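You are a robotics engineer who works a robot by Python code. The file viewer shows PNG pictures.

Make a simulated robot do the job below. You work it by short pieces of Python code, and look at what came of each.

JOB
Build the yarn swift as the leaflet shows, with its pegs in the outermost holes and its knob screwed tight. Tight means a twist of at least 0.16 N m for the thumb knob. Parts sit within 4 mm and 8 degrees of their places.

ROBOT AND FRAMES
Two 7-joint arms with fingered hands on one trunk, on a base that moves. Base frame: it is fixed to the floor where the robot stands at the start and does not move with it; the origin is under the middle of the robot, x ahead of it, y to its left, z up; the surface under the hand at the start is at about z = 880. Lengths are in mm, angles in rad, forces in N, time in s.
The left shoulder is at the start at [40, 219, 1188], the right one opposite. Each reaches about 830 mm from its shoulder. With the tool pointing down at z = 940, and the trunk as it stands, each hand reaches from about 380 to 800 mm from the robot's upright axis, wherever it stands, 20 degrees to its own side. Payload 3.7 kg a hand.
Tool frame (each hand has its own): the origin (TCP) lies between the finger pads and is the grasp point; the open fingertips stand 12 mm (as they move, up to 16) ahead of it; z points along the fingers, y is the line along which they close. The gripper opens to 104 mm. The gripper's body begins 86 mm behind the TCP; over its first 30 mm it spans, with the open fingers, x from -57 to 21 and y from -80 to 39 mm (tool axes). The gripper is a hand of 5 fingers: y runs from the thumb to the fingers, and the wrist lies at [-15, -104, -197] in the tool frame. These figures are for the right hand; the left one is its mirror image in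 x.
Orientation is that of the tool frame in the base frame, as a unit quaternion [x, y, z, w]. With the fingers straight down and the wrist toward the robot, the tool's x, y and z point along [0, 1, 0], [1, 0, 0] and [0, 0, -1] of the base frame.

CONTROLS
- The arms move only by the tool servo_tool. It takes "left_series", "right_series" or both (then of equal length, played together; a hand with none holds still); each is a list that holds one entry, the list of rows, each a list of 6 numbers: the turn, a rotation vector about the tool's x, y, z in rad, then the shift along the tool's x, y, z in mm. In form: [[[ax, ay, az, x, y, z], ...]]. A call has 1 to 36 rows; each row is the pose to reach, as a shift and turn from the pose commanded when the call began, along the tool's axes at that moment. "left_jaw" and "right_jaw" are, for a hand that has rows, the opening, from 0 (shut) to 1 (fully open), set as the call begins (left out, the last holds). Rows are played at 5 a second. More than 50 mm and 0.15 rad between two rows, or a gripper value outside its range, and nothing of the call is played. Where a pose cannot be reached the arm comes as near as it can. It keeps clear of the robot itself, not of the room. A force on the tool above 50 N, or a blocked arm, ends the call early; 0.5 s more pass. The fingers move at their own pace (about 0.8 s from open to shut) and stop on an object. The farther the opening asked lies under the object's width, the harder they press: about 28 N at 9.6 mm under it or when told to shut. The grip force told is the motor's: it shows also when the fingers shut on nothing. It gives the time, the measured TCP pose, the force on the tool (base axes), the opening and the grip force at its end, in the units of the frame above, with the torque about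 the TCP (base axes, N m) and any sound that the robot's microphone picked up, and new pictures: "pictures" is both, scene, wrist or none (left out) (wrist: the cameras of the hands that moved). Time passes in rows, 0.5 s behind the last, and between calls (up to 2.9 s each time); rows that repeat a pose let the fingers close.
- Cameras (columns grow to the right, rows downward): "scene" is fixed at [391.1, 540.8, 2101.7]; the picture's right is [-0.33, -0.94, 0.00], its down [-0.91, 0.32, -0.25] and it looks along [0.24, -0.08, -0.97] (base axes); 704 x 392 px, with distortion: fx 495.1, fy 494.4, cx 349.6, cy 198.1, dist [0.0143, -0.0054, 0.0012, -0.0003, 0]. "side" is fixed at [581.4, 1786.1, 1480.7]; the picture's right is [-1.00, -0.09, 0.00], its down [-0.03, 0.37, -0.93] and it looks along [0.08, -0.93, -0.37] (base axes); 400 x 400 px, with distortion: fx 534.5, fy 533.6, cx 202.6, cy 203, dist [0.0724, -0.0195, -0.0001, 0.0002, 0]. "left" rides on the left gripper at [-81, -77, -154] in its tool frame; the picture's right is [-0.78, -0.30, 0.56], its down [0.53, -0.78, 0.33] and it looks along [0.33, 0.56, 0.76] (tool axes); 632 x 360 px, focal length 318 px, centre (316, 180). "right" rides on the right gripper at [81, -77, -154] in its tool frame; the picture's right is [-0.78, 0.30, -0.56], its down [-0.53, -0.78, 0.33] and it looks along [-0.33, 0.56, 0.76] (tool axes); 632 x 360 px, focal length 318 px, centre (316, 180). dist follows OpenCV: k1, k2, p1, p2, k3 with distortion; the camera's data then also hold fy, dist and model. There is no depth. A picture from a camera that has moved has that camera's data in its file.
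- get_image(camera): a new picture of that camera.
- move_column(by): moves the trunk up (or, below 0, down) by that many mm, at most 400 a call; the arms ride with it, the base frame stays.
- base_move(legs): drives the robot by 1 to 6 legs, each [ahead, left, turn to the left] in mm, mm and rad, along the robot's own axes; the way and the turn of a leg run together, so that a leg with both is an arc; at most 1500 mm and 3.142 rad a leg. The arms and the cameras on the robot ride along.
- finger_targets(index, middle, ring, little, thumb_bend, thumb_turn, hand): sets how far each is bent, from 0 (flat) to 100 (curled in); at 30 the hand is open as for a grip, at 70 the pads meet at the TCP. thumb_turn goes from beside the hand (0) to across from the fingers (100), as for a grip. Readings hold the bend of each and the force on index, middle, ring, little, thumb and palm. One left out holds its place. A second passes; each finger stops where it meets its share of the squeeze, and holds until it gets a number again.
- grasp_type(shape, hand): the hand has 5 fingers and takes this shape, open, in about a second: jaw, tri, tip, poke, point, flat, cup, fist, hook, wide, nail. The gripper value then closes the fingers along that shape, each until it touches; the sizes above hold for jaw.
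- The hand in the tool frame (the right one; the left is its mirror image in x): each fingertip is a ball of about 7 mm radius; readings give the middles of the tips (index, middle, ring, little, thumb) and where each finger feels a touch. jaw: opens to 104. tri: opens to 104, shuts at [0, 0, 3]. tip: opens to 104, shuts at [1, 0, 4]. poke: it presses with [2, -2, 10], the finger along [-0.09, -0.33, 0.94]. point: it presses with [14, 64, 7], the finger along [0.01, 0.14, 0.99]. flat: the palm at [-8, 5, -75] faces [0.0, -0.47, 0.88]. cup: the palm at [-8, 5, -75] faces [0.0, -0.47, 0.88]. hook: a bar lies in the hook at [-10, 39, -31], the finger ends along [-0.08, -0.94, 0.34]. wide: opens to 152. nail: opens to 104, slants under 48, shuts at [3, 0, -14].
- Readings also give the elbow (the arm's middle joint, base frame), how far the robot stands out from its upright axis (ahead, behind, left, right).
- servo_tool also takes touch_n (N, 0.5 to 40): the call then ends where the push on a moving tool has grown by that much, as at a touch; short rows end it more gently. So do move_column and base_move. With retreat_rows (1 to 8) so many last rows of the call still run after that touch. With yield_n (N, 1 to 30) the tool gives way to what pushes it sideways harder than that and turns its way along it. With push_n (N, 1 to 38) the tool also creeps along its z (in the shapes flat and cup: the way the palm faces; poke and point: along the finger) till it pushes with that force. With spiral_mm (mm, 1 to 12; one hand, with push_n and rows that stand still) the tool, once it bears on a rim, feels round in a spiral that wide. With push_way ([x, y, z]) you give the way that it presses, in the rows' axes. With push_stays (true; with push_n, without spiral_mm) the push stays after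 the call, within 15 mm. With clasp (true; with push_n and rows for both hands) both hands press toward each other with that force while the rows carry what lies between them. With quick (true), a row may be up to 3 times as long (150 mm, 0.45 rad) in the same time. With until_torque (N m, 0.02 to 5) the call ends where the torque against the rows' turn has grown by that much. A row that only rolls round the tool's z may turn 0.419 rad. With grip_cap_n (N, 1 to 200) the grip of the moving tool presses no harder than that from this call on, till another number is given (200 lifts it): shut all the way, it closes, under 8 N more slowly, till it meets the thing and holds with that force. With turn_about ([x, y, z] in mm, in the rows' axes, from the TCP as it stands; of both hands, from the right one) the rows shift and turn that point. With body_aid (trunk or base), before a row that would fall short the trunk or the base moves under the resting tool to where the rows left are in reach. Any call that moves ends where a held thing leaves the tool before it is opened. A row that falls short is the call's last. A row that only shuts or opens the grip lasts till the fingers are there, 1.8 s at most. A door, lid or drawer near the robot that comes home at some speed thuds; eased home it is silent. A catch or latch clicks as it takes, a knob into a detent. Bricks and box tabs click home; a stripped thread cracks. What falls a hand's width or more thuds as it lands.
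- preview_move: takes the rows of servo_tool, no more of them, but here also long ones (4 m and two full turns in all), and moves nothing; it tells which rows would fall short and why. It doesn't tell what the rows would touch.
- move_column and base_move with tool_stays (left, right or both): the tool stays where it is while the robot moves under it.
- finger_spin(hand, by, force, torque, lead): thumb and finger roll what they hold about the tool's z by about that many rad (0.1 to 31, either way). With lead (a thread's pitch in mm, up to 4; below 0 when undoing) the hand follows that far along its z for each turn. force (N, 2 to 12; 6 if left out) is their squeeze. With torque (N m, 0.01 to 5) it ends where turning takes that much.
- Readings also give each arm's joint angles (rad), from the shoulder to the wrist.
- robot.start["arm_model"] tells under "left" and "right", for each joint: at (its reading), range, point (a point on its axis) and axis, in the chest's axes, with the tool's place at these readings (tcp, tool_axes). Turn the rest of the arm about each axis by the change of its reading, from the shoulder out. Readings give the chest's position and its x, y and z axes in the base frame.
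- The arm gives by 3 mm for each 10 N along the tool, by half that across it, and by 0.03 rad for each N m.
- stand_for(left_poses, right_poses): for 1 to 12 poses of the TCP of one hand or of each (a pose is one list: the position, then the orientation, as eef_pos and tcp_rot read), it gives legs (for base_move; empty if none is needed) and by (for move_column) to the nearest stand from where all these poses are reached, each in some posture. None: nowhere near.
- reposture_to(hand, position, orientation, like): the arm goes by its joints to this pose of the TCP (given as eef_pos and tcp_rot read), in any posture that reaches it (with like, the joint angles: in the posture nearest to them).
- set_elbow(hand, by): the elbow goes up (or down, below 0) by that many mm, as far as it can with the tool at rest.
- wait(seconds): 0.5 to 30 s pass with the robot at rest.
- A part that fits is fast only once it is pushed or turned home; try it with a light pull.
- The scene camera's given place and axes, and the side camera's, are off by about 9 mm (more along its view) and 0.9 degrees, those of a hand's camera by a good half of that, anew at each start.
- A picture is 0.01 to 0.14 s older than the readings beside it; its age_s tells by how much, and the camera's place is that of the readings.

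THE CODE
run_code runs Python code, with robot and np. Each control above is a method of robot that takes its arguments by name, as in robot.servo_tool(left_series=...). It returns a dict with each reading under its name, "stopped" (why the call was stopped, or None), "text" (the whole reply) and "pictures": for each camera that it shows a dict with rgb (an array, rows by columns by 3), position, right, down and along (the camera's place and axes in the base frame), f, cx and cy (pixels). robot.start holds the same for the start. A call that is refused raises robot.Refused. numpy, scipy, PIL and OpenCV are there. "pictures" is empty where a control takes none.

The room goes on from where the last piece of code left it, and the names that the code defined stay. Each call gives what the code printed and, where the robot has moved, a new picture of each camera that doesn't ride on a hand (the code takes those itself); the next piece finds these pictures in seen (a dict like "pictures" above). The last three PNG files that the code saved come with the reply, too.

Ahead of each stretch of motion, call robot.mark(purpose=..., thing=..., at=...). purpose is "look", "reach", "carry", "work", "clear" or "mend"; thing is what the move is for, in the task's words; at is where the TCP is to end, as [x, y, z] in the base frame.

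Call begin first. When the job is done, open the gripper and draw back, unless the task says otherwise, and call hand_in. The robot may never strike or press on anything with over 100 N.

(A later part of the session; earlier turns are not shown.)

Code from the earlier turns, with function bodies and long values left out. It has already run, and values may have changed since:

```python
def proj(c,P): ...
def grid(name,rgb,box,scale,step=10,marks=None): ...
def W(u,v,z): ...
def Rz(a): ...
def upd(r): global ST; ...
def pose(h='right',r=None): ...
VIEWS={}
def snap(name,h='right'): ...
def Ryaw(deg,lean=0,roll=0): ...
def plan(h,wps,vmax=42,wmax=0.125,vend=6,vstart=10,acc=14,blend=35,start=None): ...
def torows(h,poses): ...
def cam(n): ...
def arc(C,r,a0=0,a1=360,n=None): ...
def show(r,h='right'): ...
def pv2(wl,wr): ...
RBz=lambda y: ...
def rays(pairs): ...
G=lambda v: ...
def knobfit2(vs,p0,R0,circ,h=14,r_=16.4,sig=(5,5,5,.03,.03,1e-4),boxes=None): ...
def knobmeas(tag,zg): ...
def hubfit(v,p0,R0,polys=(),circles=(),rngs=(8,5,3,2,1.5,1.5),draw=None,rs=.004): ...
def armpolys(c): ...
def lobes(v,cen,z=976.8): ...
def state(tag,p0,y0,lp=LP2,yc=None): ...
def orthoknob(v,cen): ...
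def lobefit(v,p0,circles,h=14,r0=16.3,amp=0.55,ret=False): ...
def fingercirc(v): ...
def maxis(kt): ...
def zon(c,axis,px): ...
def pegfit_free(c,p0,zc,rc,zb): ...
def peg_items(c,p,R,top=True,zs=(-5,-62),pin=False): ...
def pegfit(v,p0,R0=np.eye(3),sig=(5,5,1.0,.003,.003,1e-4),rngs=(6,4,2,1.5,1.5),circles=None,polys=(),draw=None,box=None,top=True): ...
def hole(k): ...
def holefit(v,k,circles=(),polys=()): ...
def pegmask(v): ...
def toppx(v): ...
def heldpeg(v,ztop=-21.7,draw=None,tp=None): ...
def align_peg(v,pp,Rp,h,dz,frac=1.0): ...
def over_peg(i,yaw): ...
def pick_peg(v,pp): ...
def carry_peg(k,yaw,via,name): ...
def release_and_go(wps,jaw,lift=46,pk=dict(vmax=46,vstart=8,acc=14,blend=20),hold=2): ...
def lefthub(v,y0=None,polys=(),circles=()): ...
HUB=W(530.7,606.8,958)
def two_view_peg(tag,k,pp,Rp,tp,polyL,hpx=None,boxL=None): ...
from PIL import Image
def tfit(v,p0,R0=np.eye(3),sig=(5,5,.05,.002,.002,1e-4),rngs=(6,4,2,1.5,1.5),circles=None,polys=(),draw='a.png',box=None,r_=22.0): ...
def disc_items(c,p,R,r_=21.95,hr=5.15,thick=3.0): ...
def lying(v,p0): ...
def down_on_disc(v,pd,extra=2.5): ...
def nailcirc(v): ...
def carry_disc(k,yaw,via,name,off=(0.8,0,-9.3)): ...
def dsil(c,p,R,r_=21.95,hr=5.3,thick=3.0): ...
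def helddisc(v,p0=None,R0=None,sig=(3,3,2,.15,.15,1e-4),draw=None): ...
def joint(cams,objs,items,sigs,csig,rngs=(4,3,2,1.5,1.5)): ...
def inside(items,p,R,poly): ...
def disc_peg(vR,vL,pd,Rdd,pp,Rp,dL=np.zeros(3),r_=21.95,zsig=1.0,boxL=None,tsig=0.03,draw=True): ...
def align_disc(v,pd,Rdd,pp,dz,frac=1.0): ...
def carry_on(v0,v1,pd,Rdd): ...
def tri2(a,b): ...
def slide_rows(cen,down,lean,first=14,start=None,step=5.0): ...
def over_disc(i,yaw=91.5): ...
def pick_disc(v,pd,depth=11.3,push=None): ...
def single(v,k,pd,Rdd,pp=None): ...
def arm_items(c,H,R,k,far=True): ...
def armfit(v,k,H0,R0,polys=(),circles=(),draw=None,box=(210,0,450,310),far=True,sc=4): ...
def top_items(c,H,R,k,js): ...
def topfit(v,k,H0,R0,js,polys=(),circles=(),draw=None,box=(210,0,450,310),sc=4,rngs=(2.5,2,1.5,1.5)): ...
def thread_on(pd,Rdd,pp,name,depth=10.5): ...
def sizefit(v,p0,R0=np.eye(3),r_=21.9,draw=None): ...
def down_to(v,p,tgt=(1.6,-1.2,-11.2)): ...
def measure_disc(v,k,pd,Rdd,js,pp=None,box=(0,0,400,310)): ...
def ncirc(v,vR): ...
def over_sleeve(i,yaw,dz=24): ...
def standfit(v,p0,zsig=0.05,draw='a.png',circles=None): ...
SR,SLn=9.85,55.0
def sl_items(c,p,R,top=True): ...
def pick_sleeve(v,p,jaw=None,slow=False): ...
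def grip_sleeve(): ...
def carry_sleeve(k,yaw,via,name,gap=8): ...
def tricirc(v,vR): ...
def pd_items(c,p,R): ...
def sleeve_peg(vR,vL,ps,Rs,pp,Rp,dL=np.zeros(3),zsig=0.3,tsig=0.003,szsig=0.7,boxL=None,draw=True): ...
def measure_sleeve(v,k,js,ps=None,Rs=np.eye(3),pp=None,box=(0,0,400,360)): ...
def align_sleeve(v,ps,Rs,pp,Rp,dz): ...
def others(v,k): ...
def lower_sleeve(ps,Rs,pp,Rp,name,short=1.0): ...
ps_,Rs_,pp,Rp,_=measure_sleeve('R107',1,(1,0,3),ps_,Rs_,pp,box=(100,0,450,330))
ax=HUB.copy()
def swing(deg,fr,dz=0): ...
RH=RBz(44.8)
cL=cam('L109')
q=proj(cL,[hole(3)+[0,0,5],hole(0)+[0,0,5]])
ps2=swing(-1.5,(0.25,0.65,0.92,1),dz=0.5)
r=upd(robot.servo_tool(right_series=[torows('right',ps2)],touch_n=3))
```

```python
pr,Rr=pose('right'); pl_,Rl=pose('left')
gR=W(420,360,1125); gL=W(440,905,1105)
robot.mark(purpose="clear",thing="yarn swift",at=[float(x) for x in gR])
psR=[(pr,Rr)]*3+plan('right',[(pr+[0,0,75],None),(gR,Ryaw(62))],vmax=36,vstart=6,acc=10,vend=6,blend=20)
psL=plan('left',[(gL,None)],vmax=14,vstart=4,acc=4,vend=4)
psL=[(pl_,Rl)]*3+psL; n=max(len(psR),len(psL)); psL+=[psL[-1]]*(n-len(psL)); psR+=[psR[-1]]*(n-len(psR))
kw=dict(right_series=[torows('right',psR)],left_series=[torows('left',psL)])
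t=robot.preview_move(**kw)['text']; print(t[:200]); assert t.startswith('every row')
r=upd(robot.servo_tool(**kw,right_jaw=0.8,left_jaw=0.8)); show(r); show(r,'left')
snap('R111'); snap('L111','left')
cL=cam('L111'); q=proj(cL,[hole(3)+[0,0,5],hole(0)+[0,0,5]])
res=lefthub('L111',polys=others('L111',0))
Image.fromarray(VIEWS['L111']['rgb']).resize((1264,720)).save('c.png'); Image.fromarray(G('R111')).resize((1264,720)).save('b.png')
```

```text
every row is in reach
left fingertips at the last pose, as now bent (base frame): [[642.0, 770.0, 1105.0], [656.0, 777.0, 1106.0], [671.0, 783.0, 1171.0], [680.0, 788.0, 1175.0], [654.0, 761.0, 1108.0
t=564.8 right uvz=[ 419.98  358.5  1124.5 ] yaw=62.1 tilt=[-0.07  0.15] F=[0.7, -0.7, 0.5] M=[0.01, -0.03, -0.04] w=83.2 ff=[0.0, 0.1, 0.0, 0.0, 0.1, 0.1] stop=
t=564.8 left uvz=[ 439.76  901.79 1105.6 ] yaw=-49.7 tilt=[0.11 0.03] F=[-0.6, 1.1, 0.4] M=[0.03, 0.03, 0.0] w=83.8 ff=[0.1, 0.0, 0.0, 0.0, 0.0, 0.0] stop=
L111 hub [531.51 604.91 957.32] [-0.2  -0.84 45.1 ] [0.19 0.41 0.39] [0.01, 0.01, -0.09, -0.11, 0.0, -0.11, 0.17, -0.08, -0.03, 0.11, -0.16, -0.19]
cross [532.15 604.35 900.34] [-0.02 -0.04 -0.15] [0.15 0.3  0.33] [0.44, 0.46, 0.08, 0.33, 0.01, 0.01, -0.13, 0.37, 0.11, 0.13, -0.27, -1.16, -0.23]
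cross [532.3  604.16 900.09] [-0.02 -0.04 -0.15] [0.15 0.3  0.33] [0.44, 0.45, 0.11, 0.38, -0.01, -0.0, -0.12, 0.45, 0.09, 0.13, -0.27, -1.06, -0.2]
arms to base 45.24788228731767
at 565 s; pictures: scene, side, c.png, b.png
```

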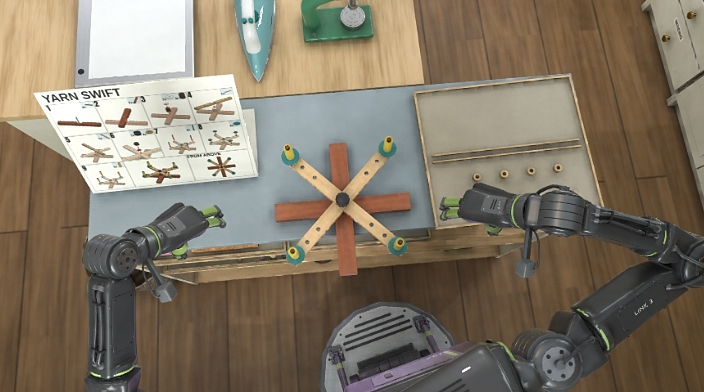

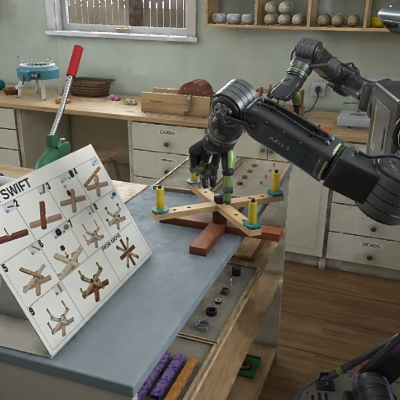

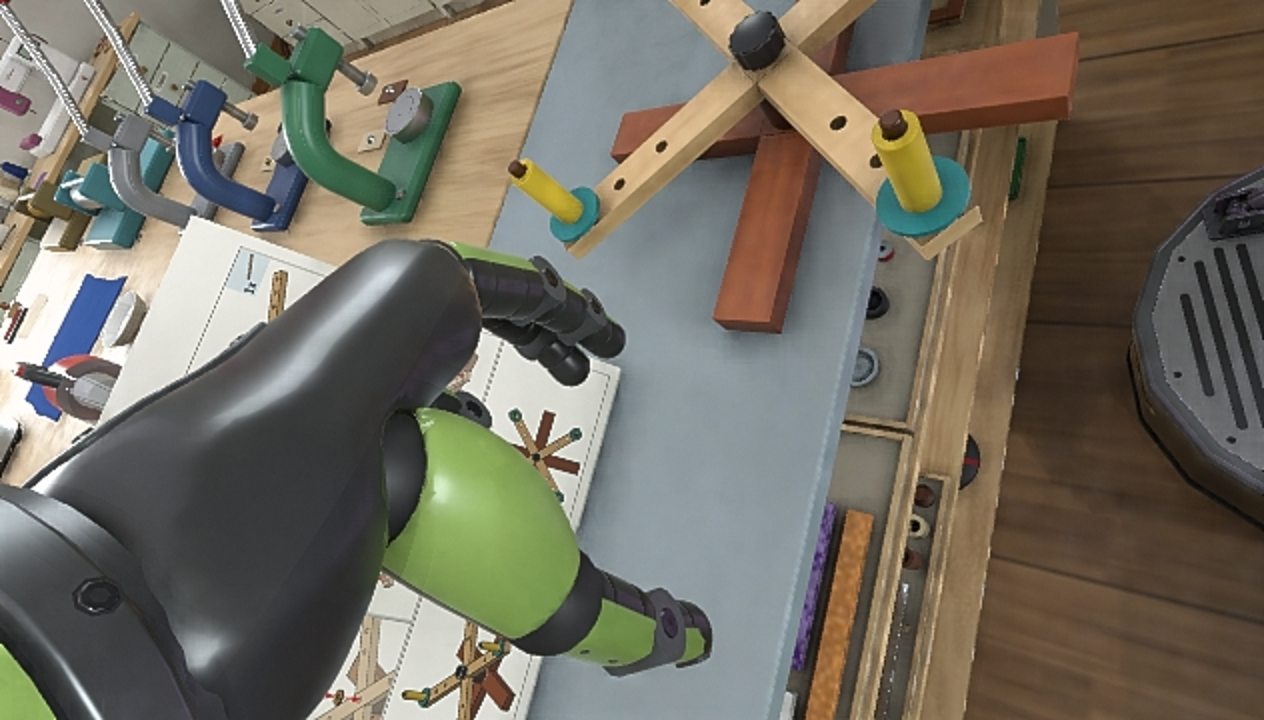

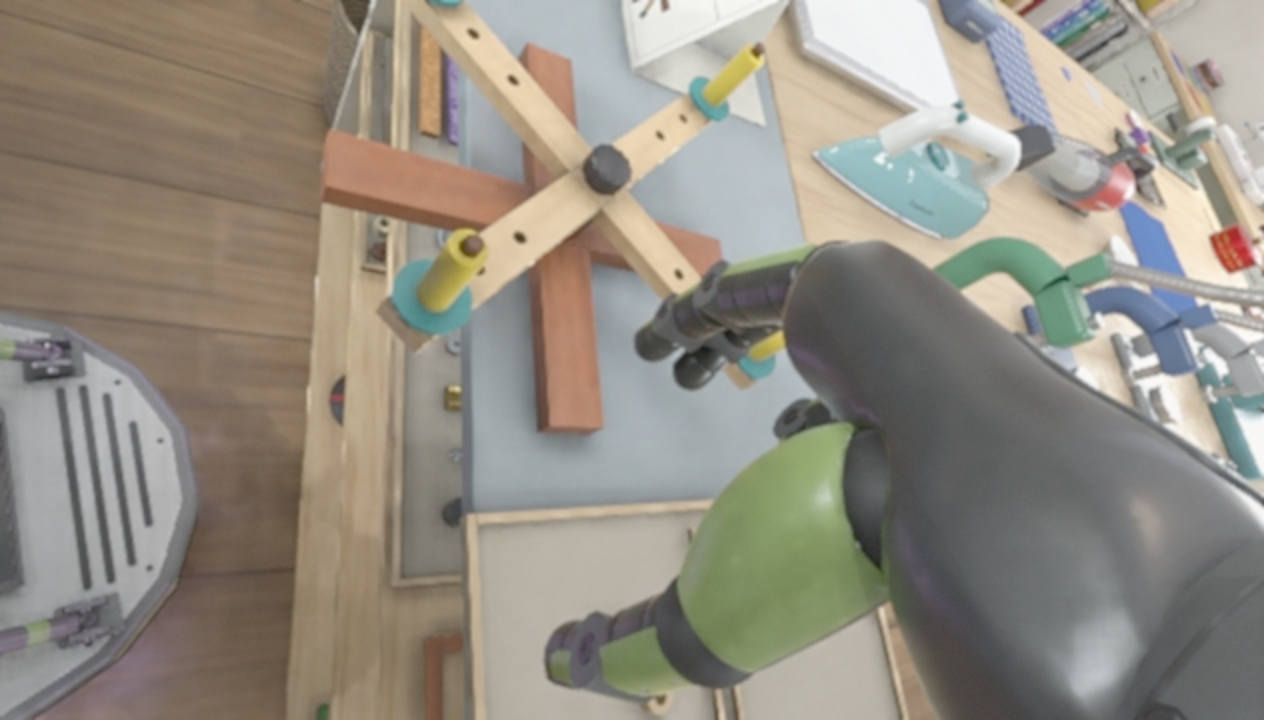

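```python
ph,Rh=res[0],res[1]
def seat(v,k,ph,Rh):
    c=cam(v); H=ph+Rh@Rz(k*np.pi/2)@np.array([0,170.,0])
    P=np.vstack([H+arc((0,0,7),21.9,n=20)[0]@Rh.T,H+arc((0,0,62),SR,n=12)[0]@Rh.T,H+arc((0,0,71),4.5,n=8)[0]@Rh.T]); q=proj(c,P)
    x0,y0=(q.min(0)-12).astype(int); x1,y1=(q.max(0)+12).astype(int); x0,y0=max(0,x0),max(0,y0)
    grid('t.png',G(v) if c['hand']=='right' else c['rgb'],(x0,y0,min(632,x1),min(360,y1)),6,20,marks=q); return Image.open('t.png').copy()
pR,RR=hubfit('R111',HUB,RH,polys=others('R111',1)+[[[310,150],[400,110],[400,200],[330,200]]],circles=[(302,84,16)],rs=0.02)
ims=[seat('L111',0,ph,Rh),seat('L111',3,ph,Rh),seat('R111',1,pR,RR),seat('R111',3,pR,RR)]
o=Image.new('RGB',(sum(i.width for i in ims),max(i.height for i in ims)),'white'); x=0
for i in ims: o.paste(i,(x,0)); x+=i.width
o.save('a.png'); import os; os.remove('t.png')
sd_=robot.get_image('side'); sd_=sd_['pictures']['side'] if 'pictures' in sd_ else sd_
Image.fromarray(sd_['rgb'][150:270,135:305]).resize((1190,840),Image.BICUBIC).save('b.png')
s0=robot.start['pictures']['scene']['rgb']; s1=seen['scene']['rgb']
Image.fromarray(np.vstack([s0,s1])).resize((1056,1176),Image.BICUBIC).save('c.png')
```

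```text
R111 hub [530.62 606.76 956.31] [-0.6  -0.01 44.29] [0.32 0.26 0.39] [0.18, -0.21, 0.03, -0.53, -0.49, 0.14, -0.11, 0.34, -0.53, 0.33, -0.06, -0.15, -0.57, -0.04, -0.01, -0.39, -0.36]
Traceback (most recent call last):
  File "code230", line 12, in <module>
    sd_=robot.get_image('side'); sd_=sd_['pictures']['side'] if 'pictures' in sd_ else sd_
TypeError: Robot.__getattr__.<locals>.call() takes 0 positional arguments but 1 was given
at 565 s; pictures: a.png
```

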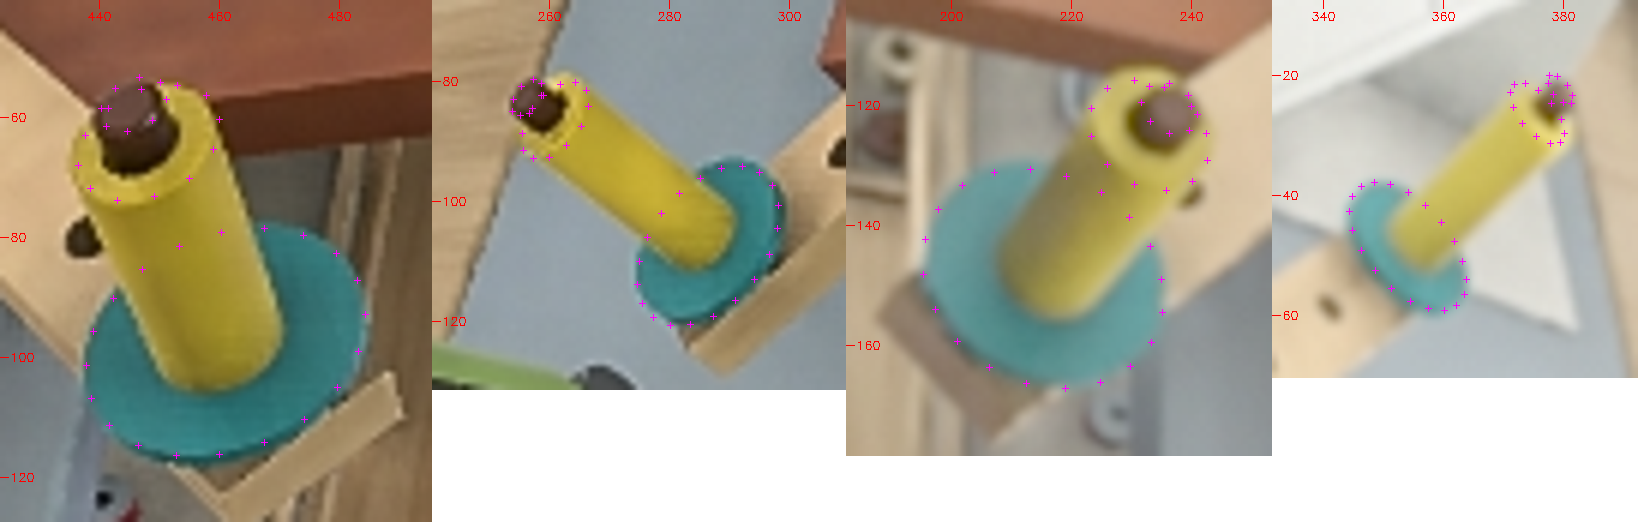

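```python
sd_=robot.get_image(camera='side')['pictures']['side']
Image.fromarray(sd_['rgb'][150:270,135:305]).resize((1190,840),Image.BICUBIC).save('b.png')
s1=robot.get_image(camera='scene')['pictures']['scene']['rgb']; s0=robot.start['pictures']['scene']['rgb']
Image.fromarray(np.vstack([s0,s1])).resize((1056,1176),Image.BICUBIC).save('c.png')
Image.fromarray(s1[120:290,255:430]).resize((1050,1020),Image.BICUBIC).save('a.png')
```

```text
at 565 s; pictures: b.png, c.png, a.png
```

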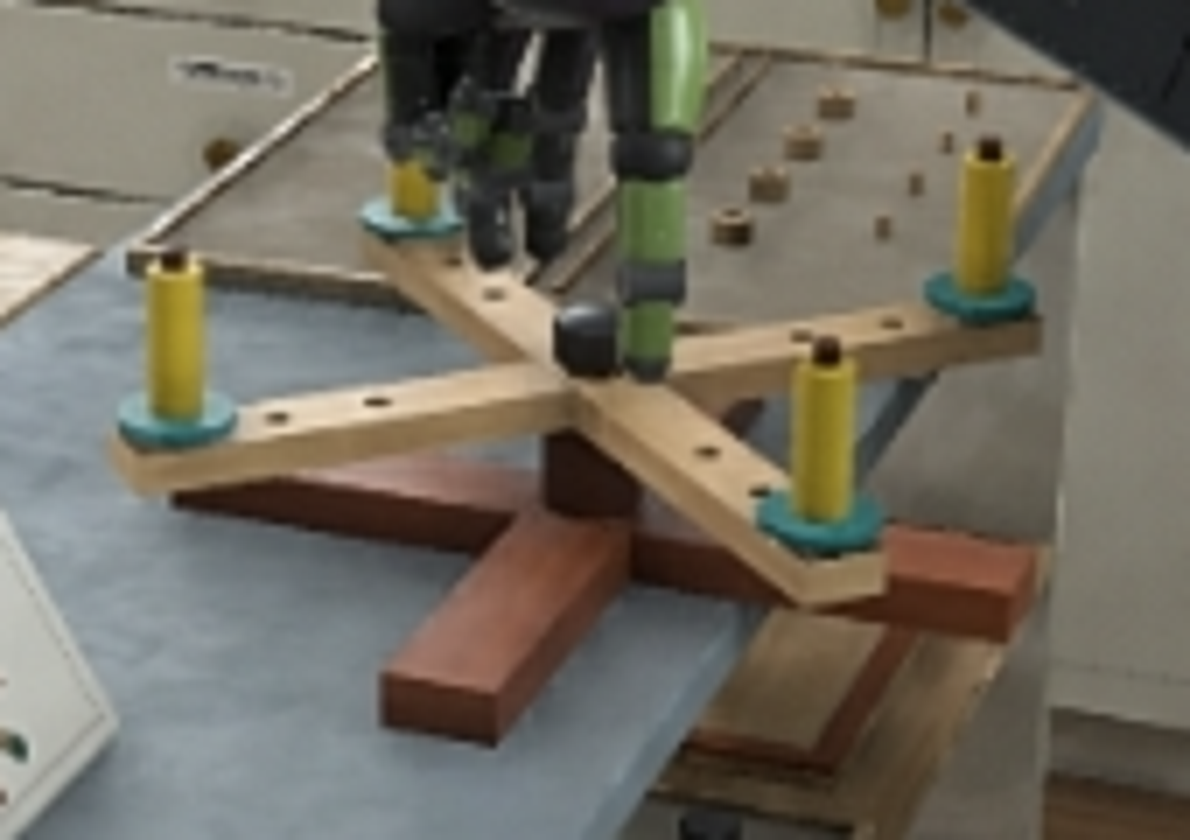

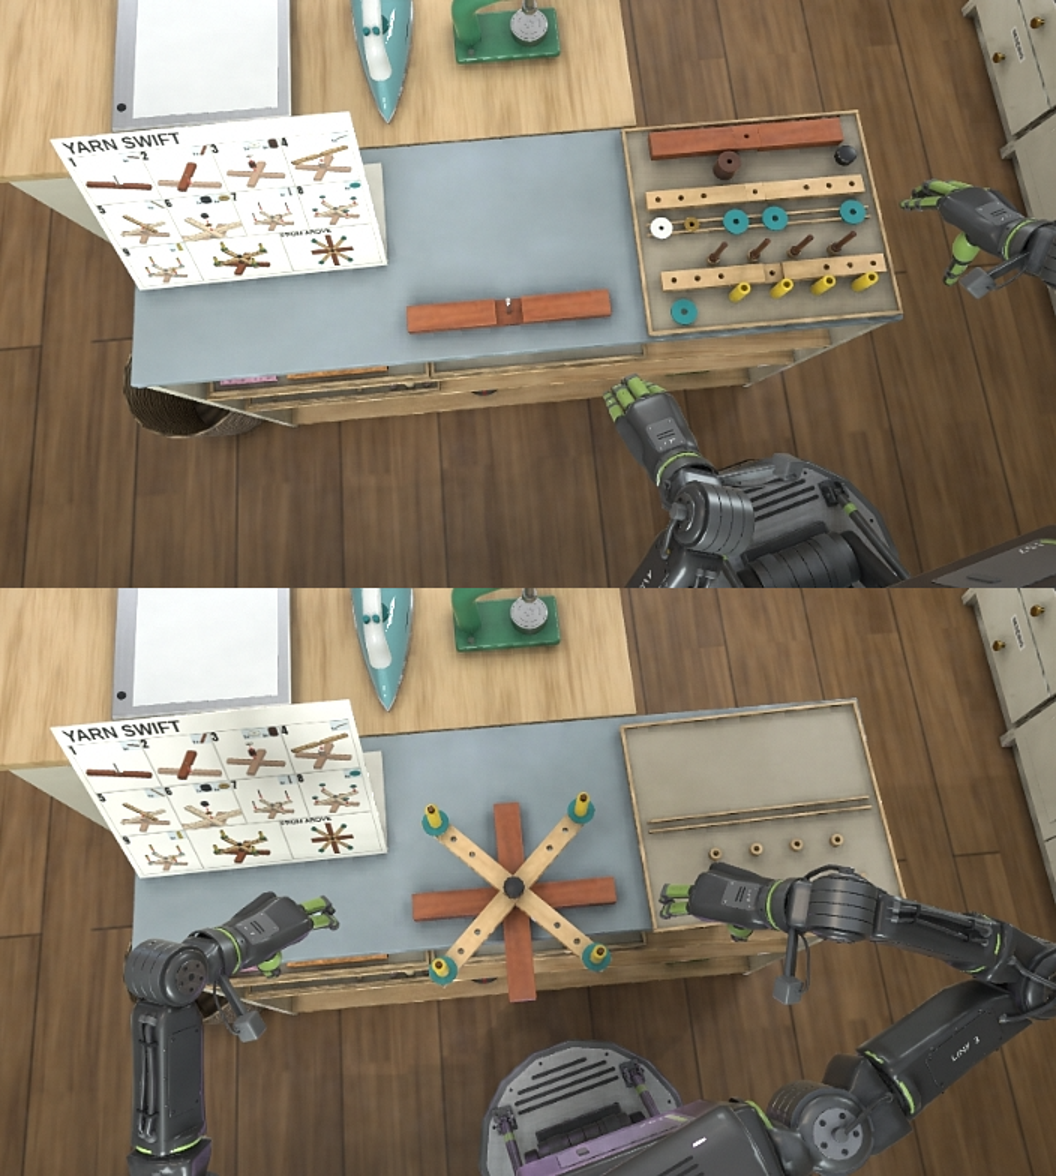

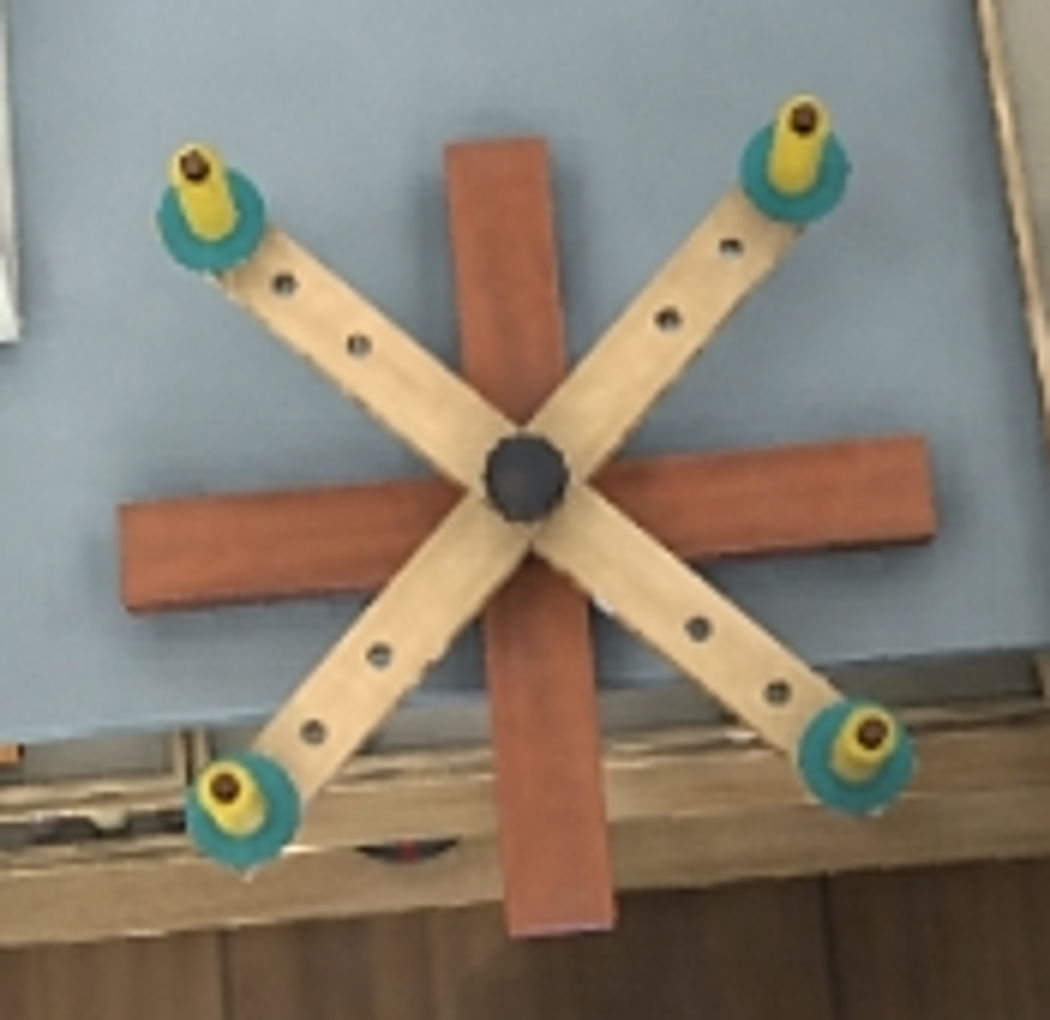

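Request:
hand_in()

```text
Handed in.
```

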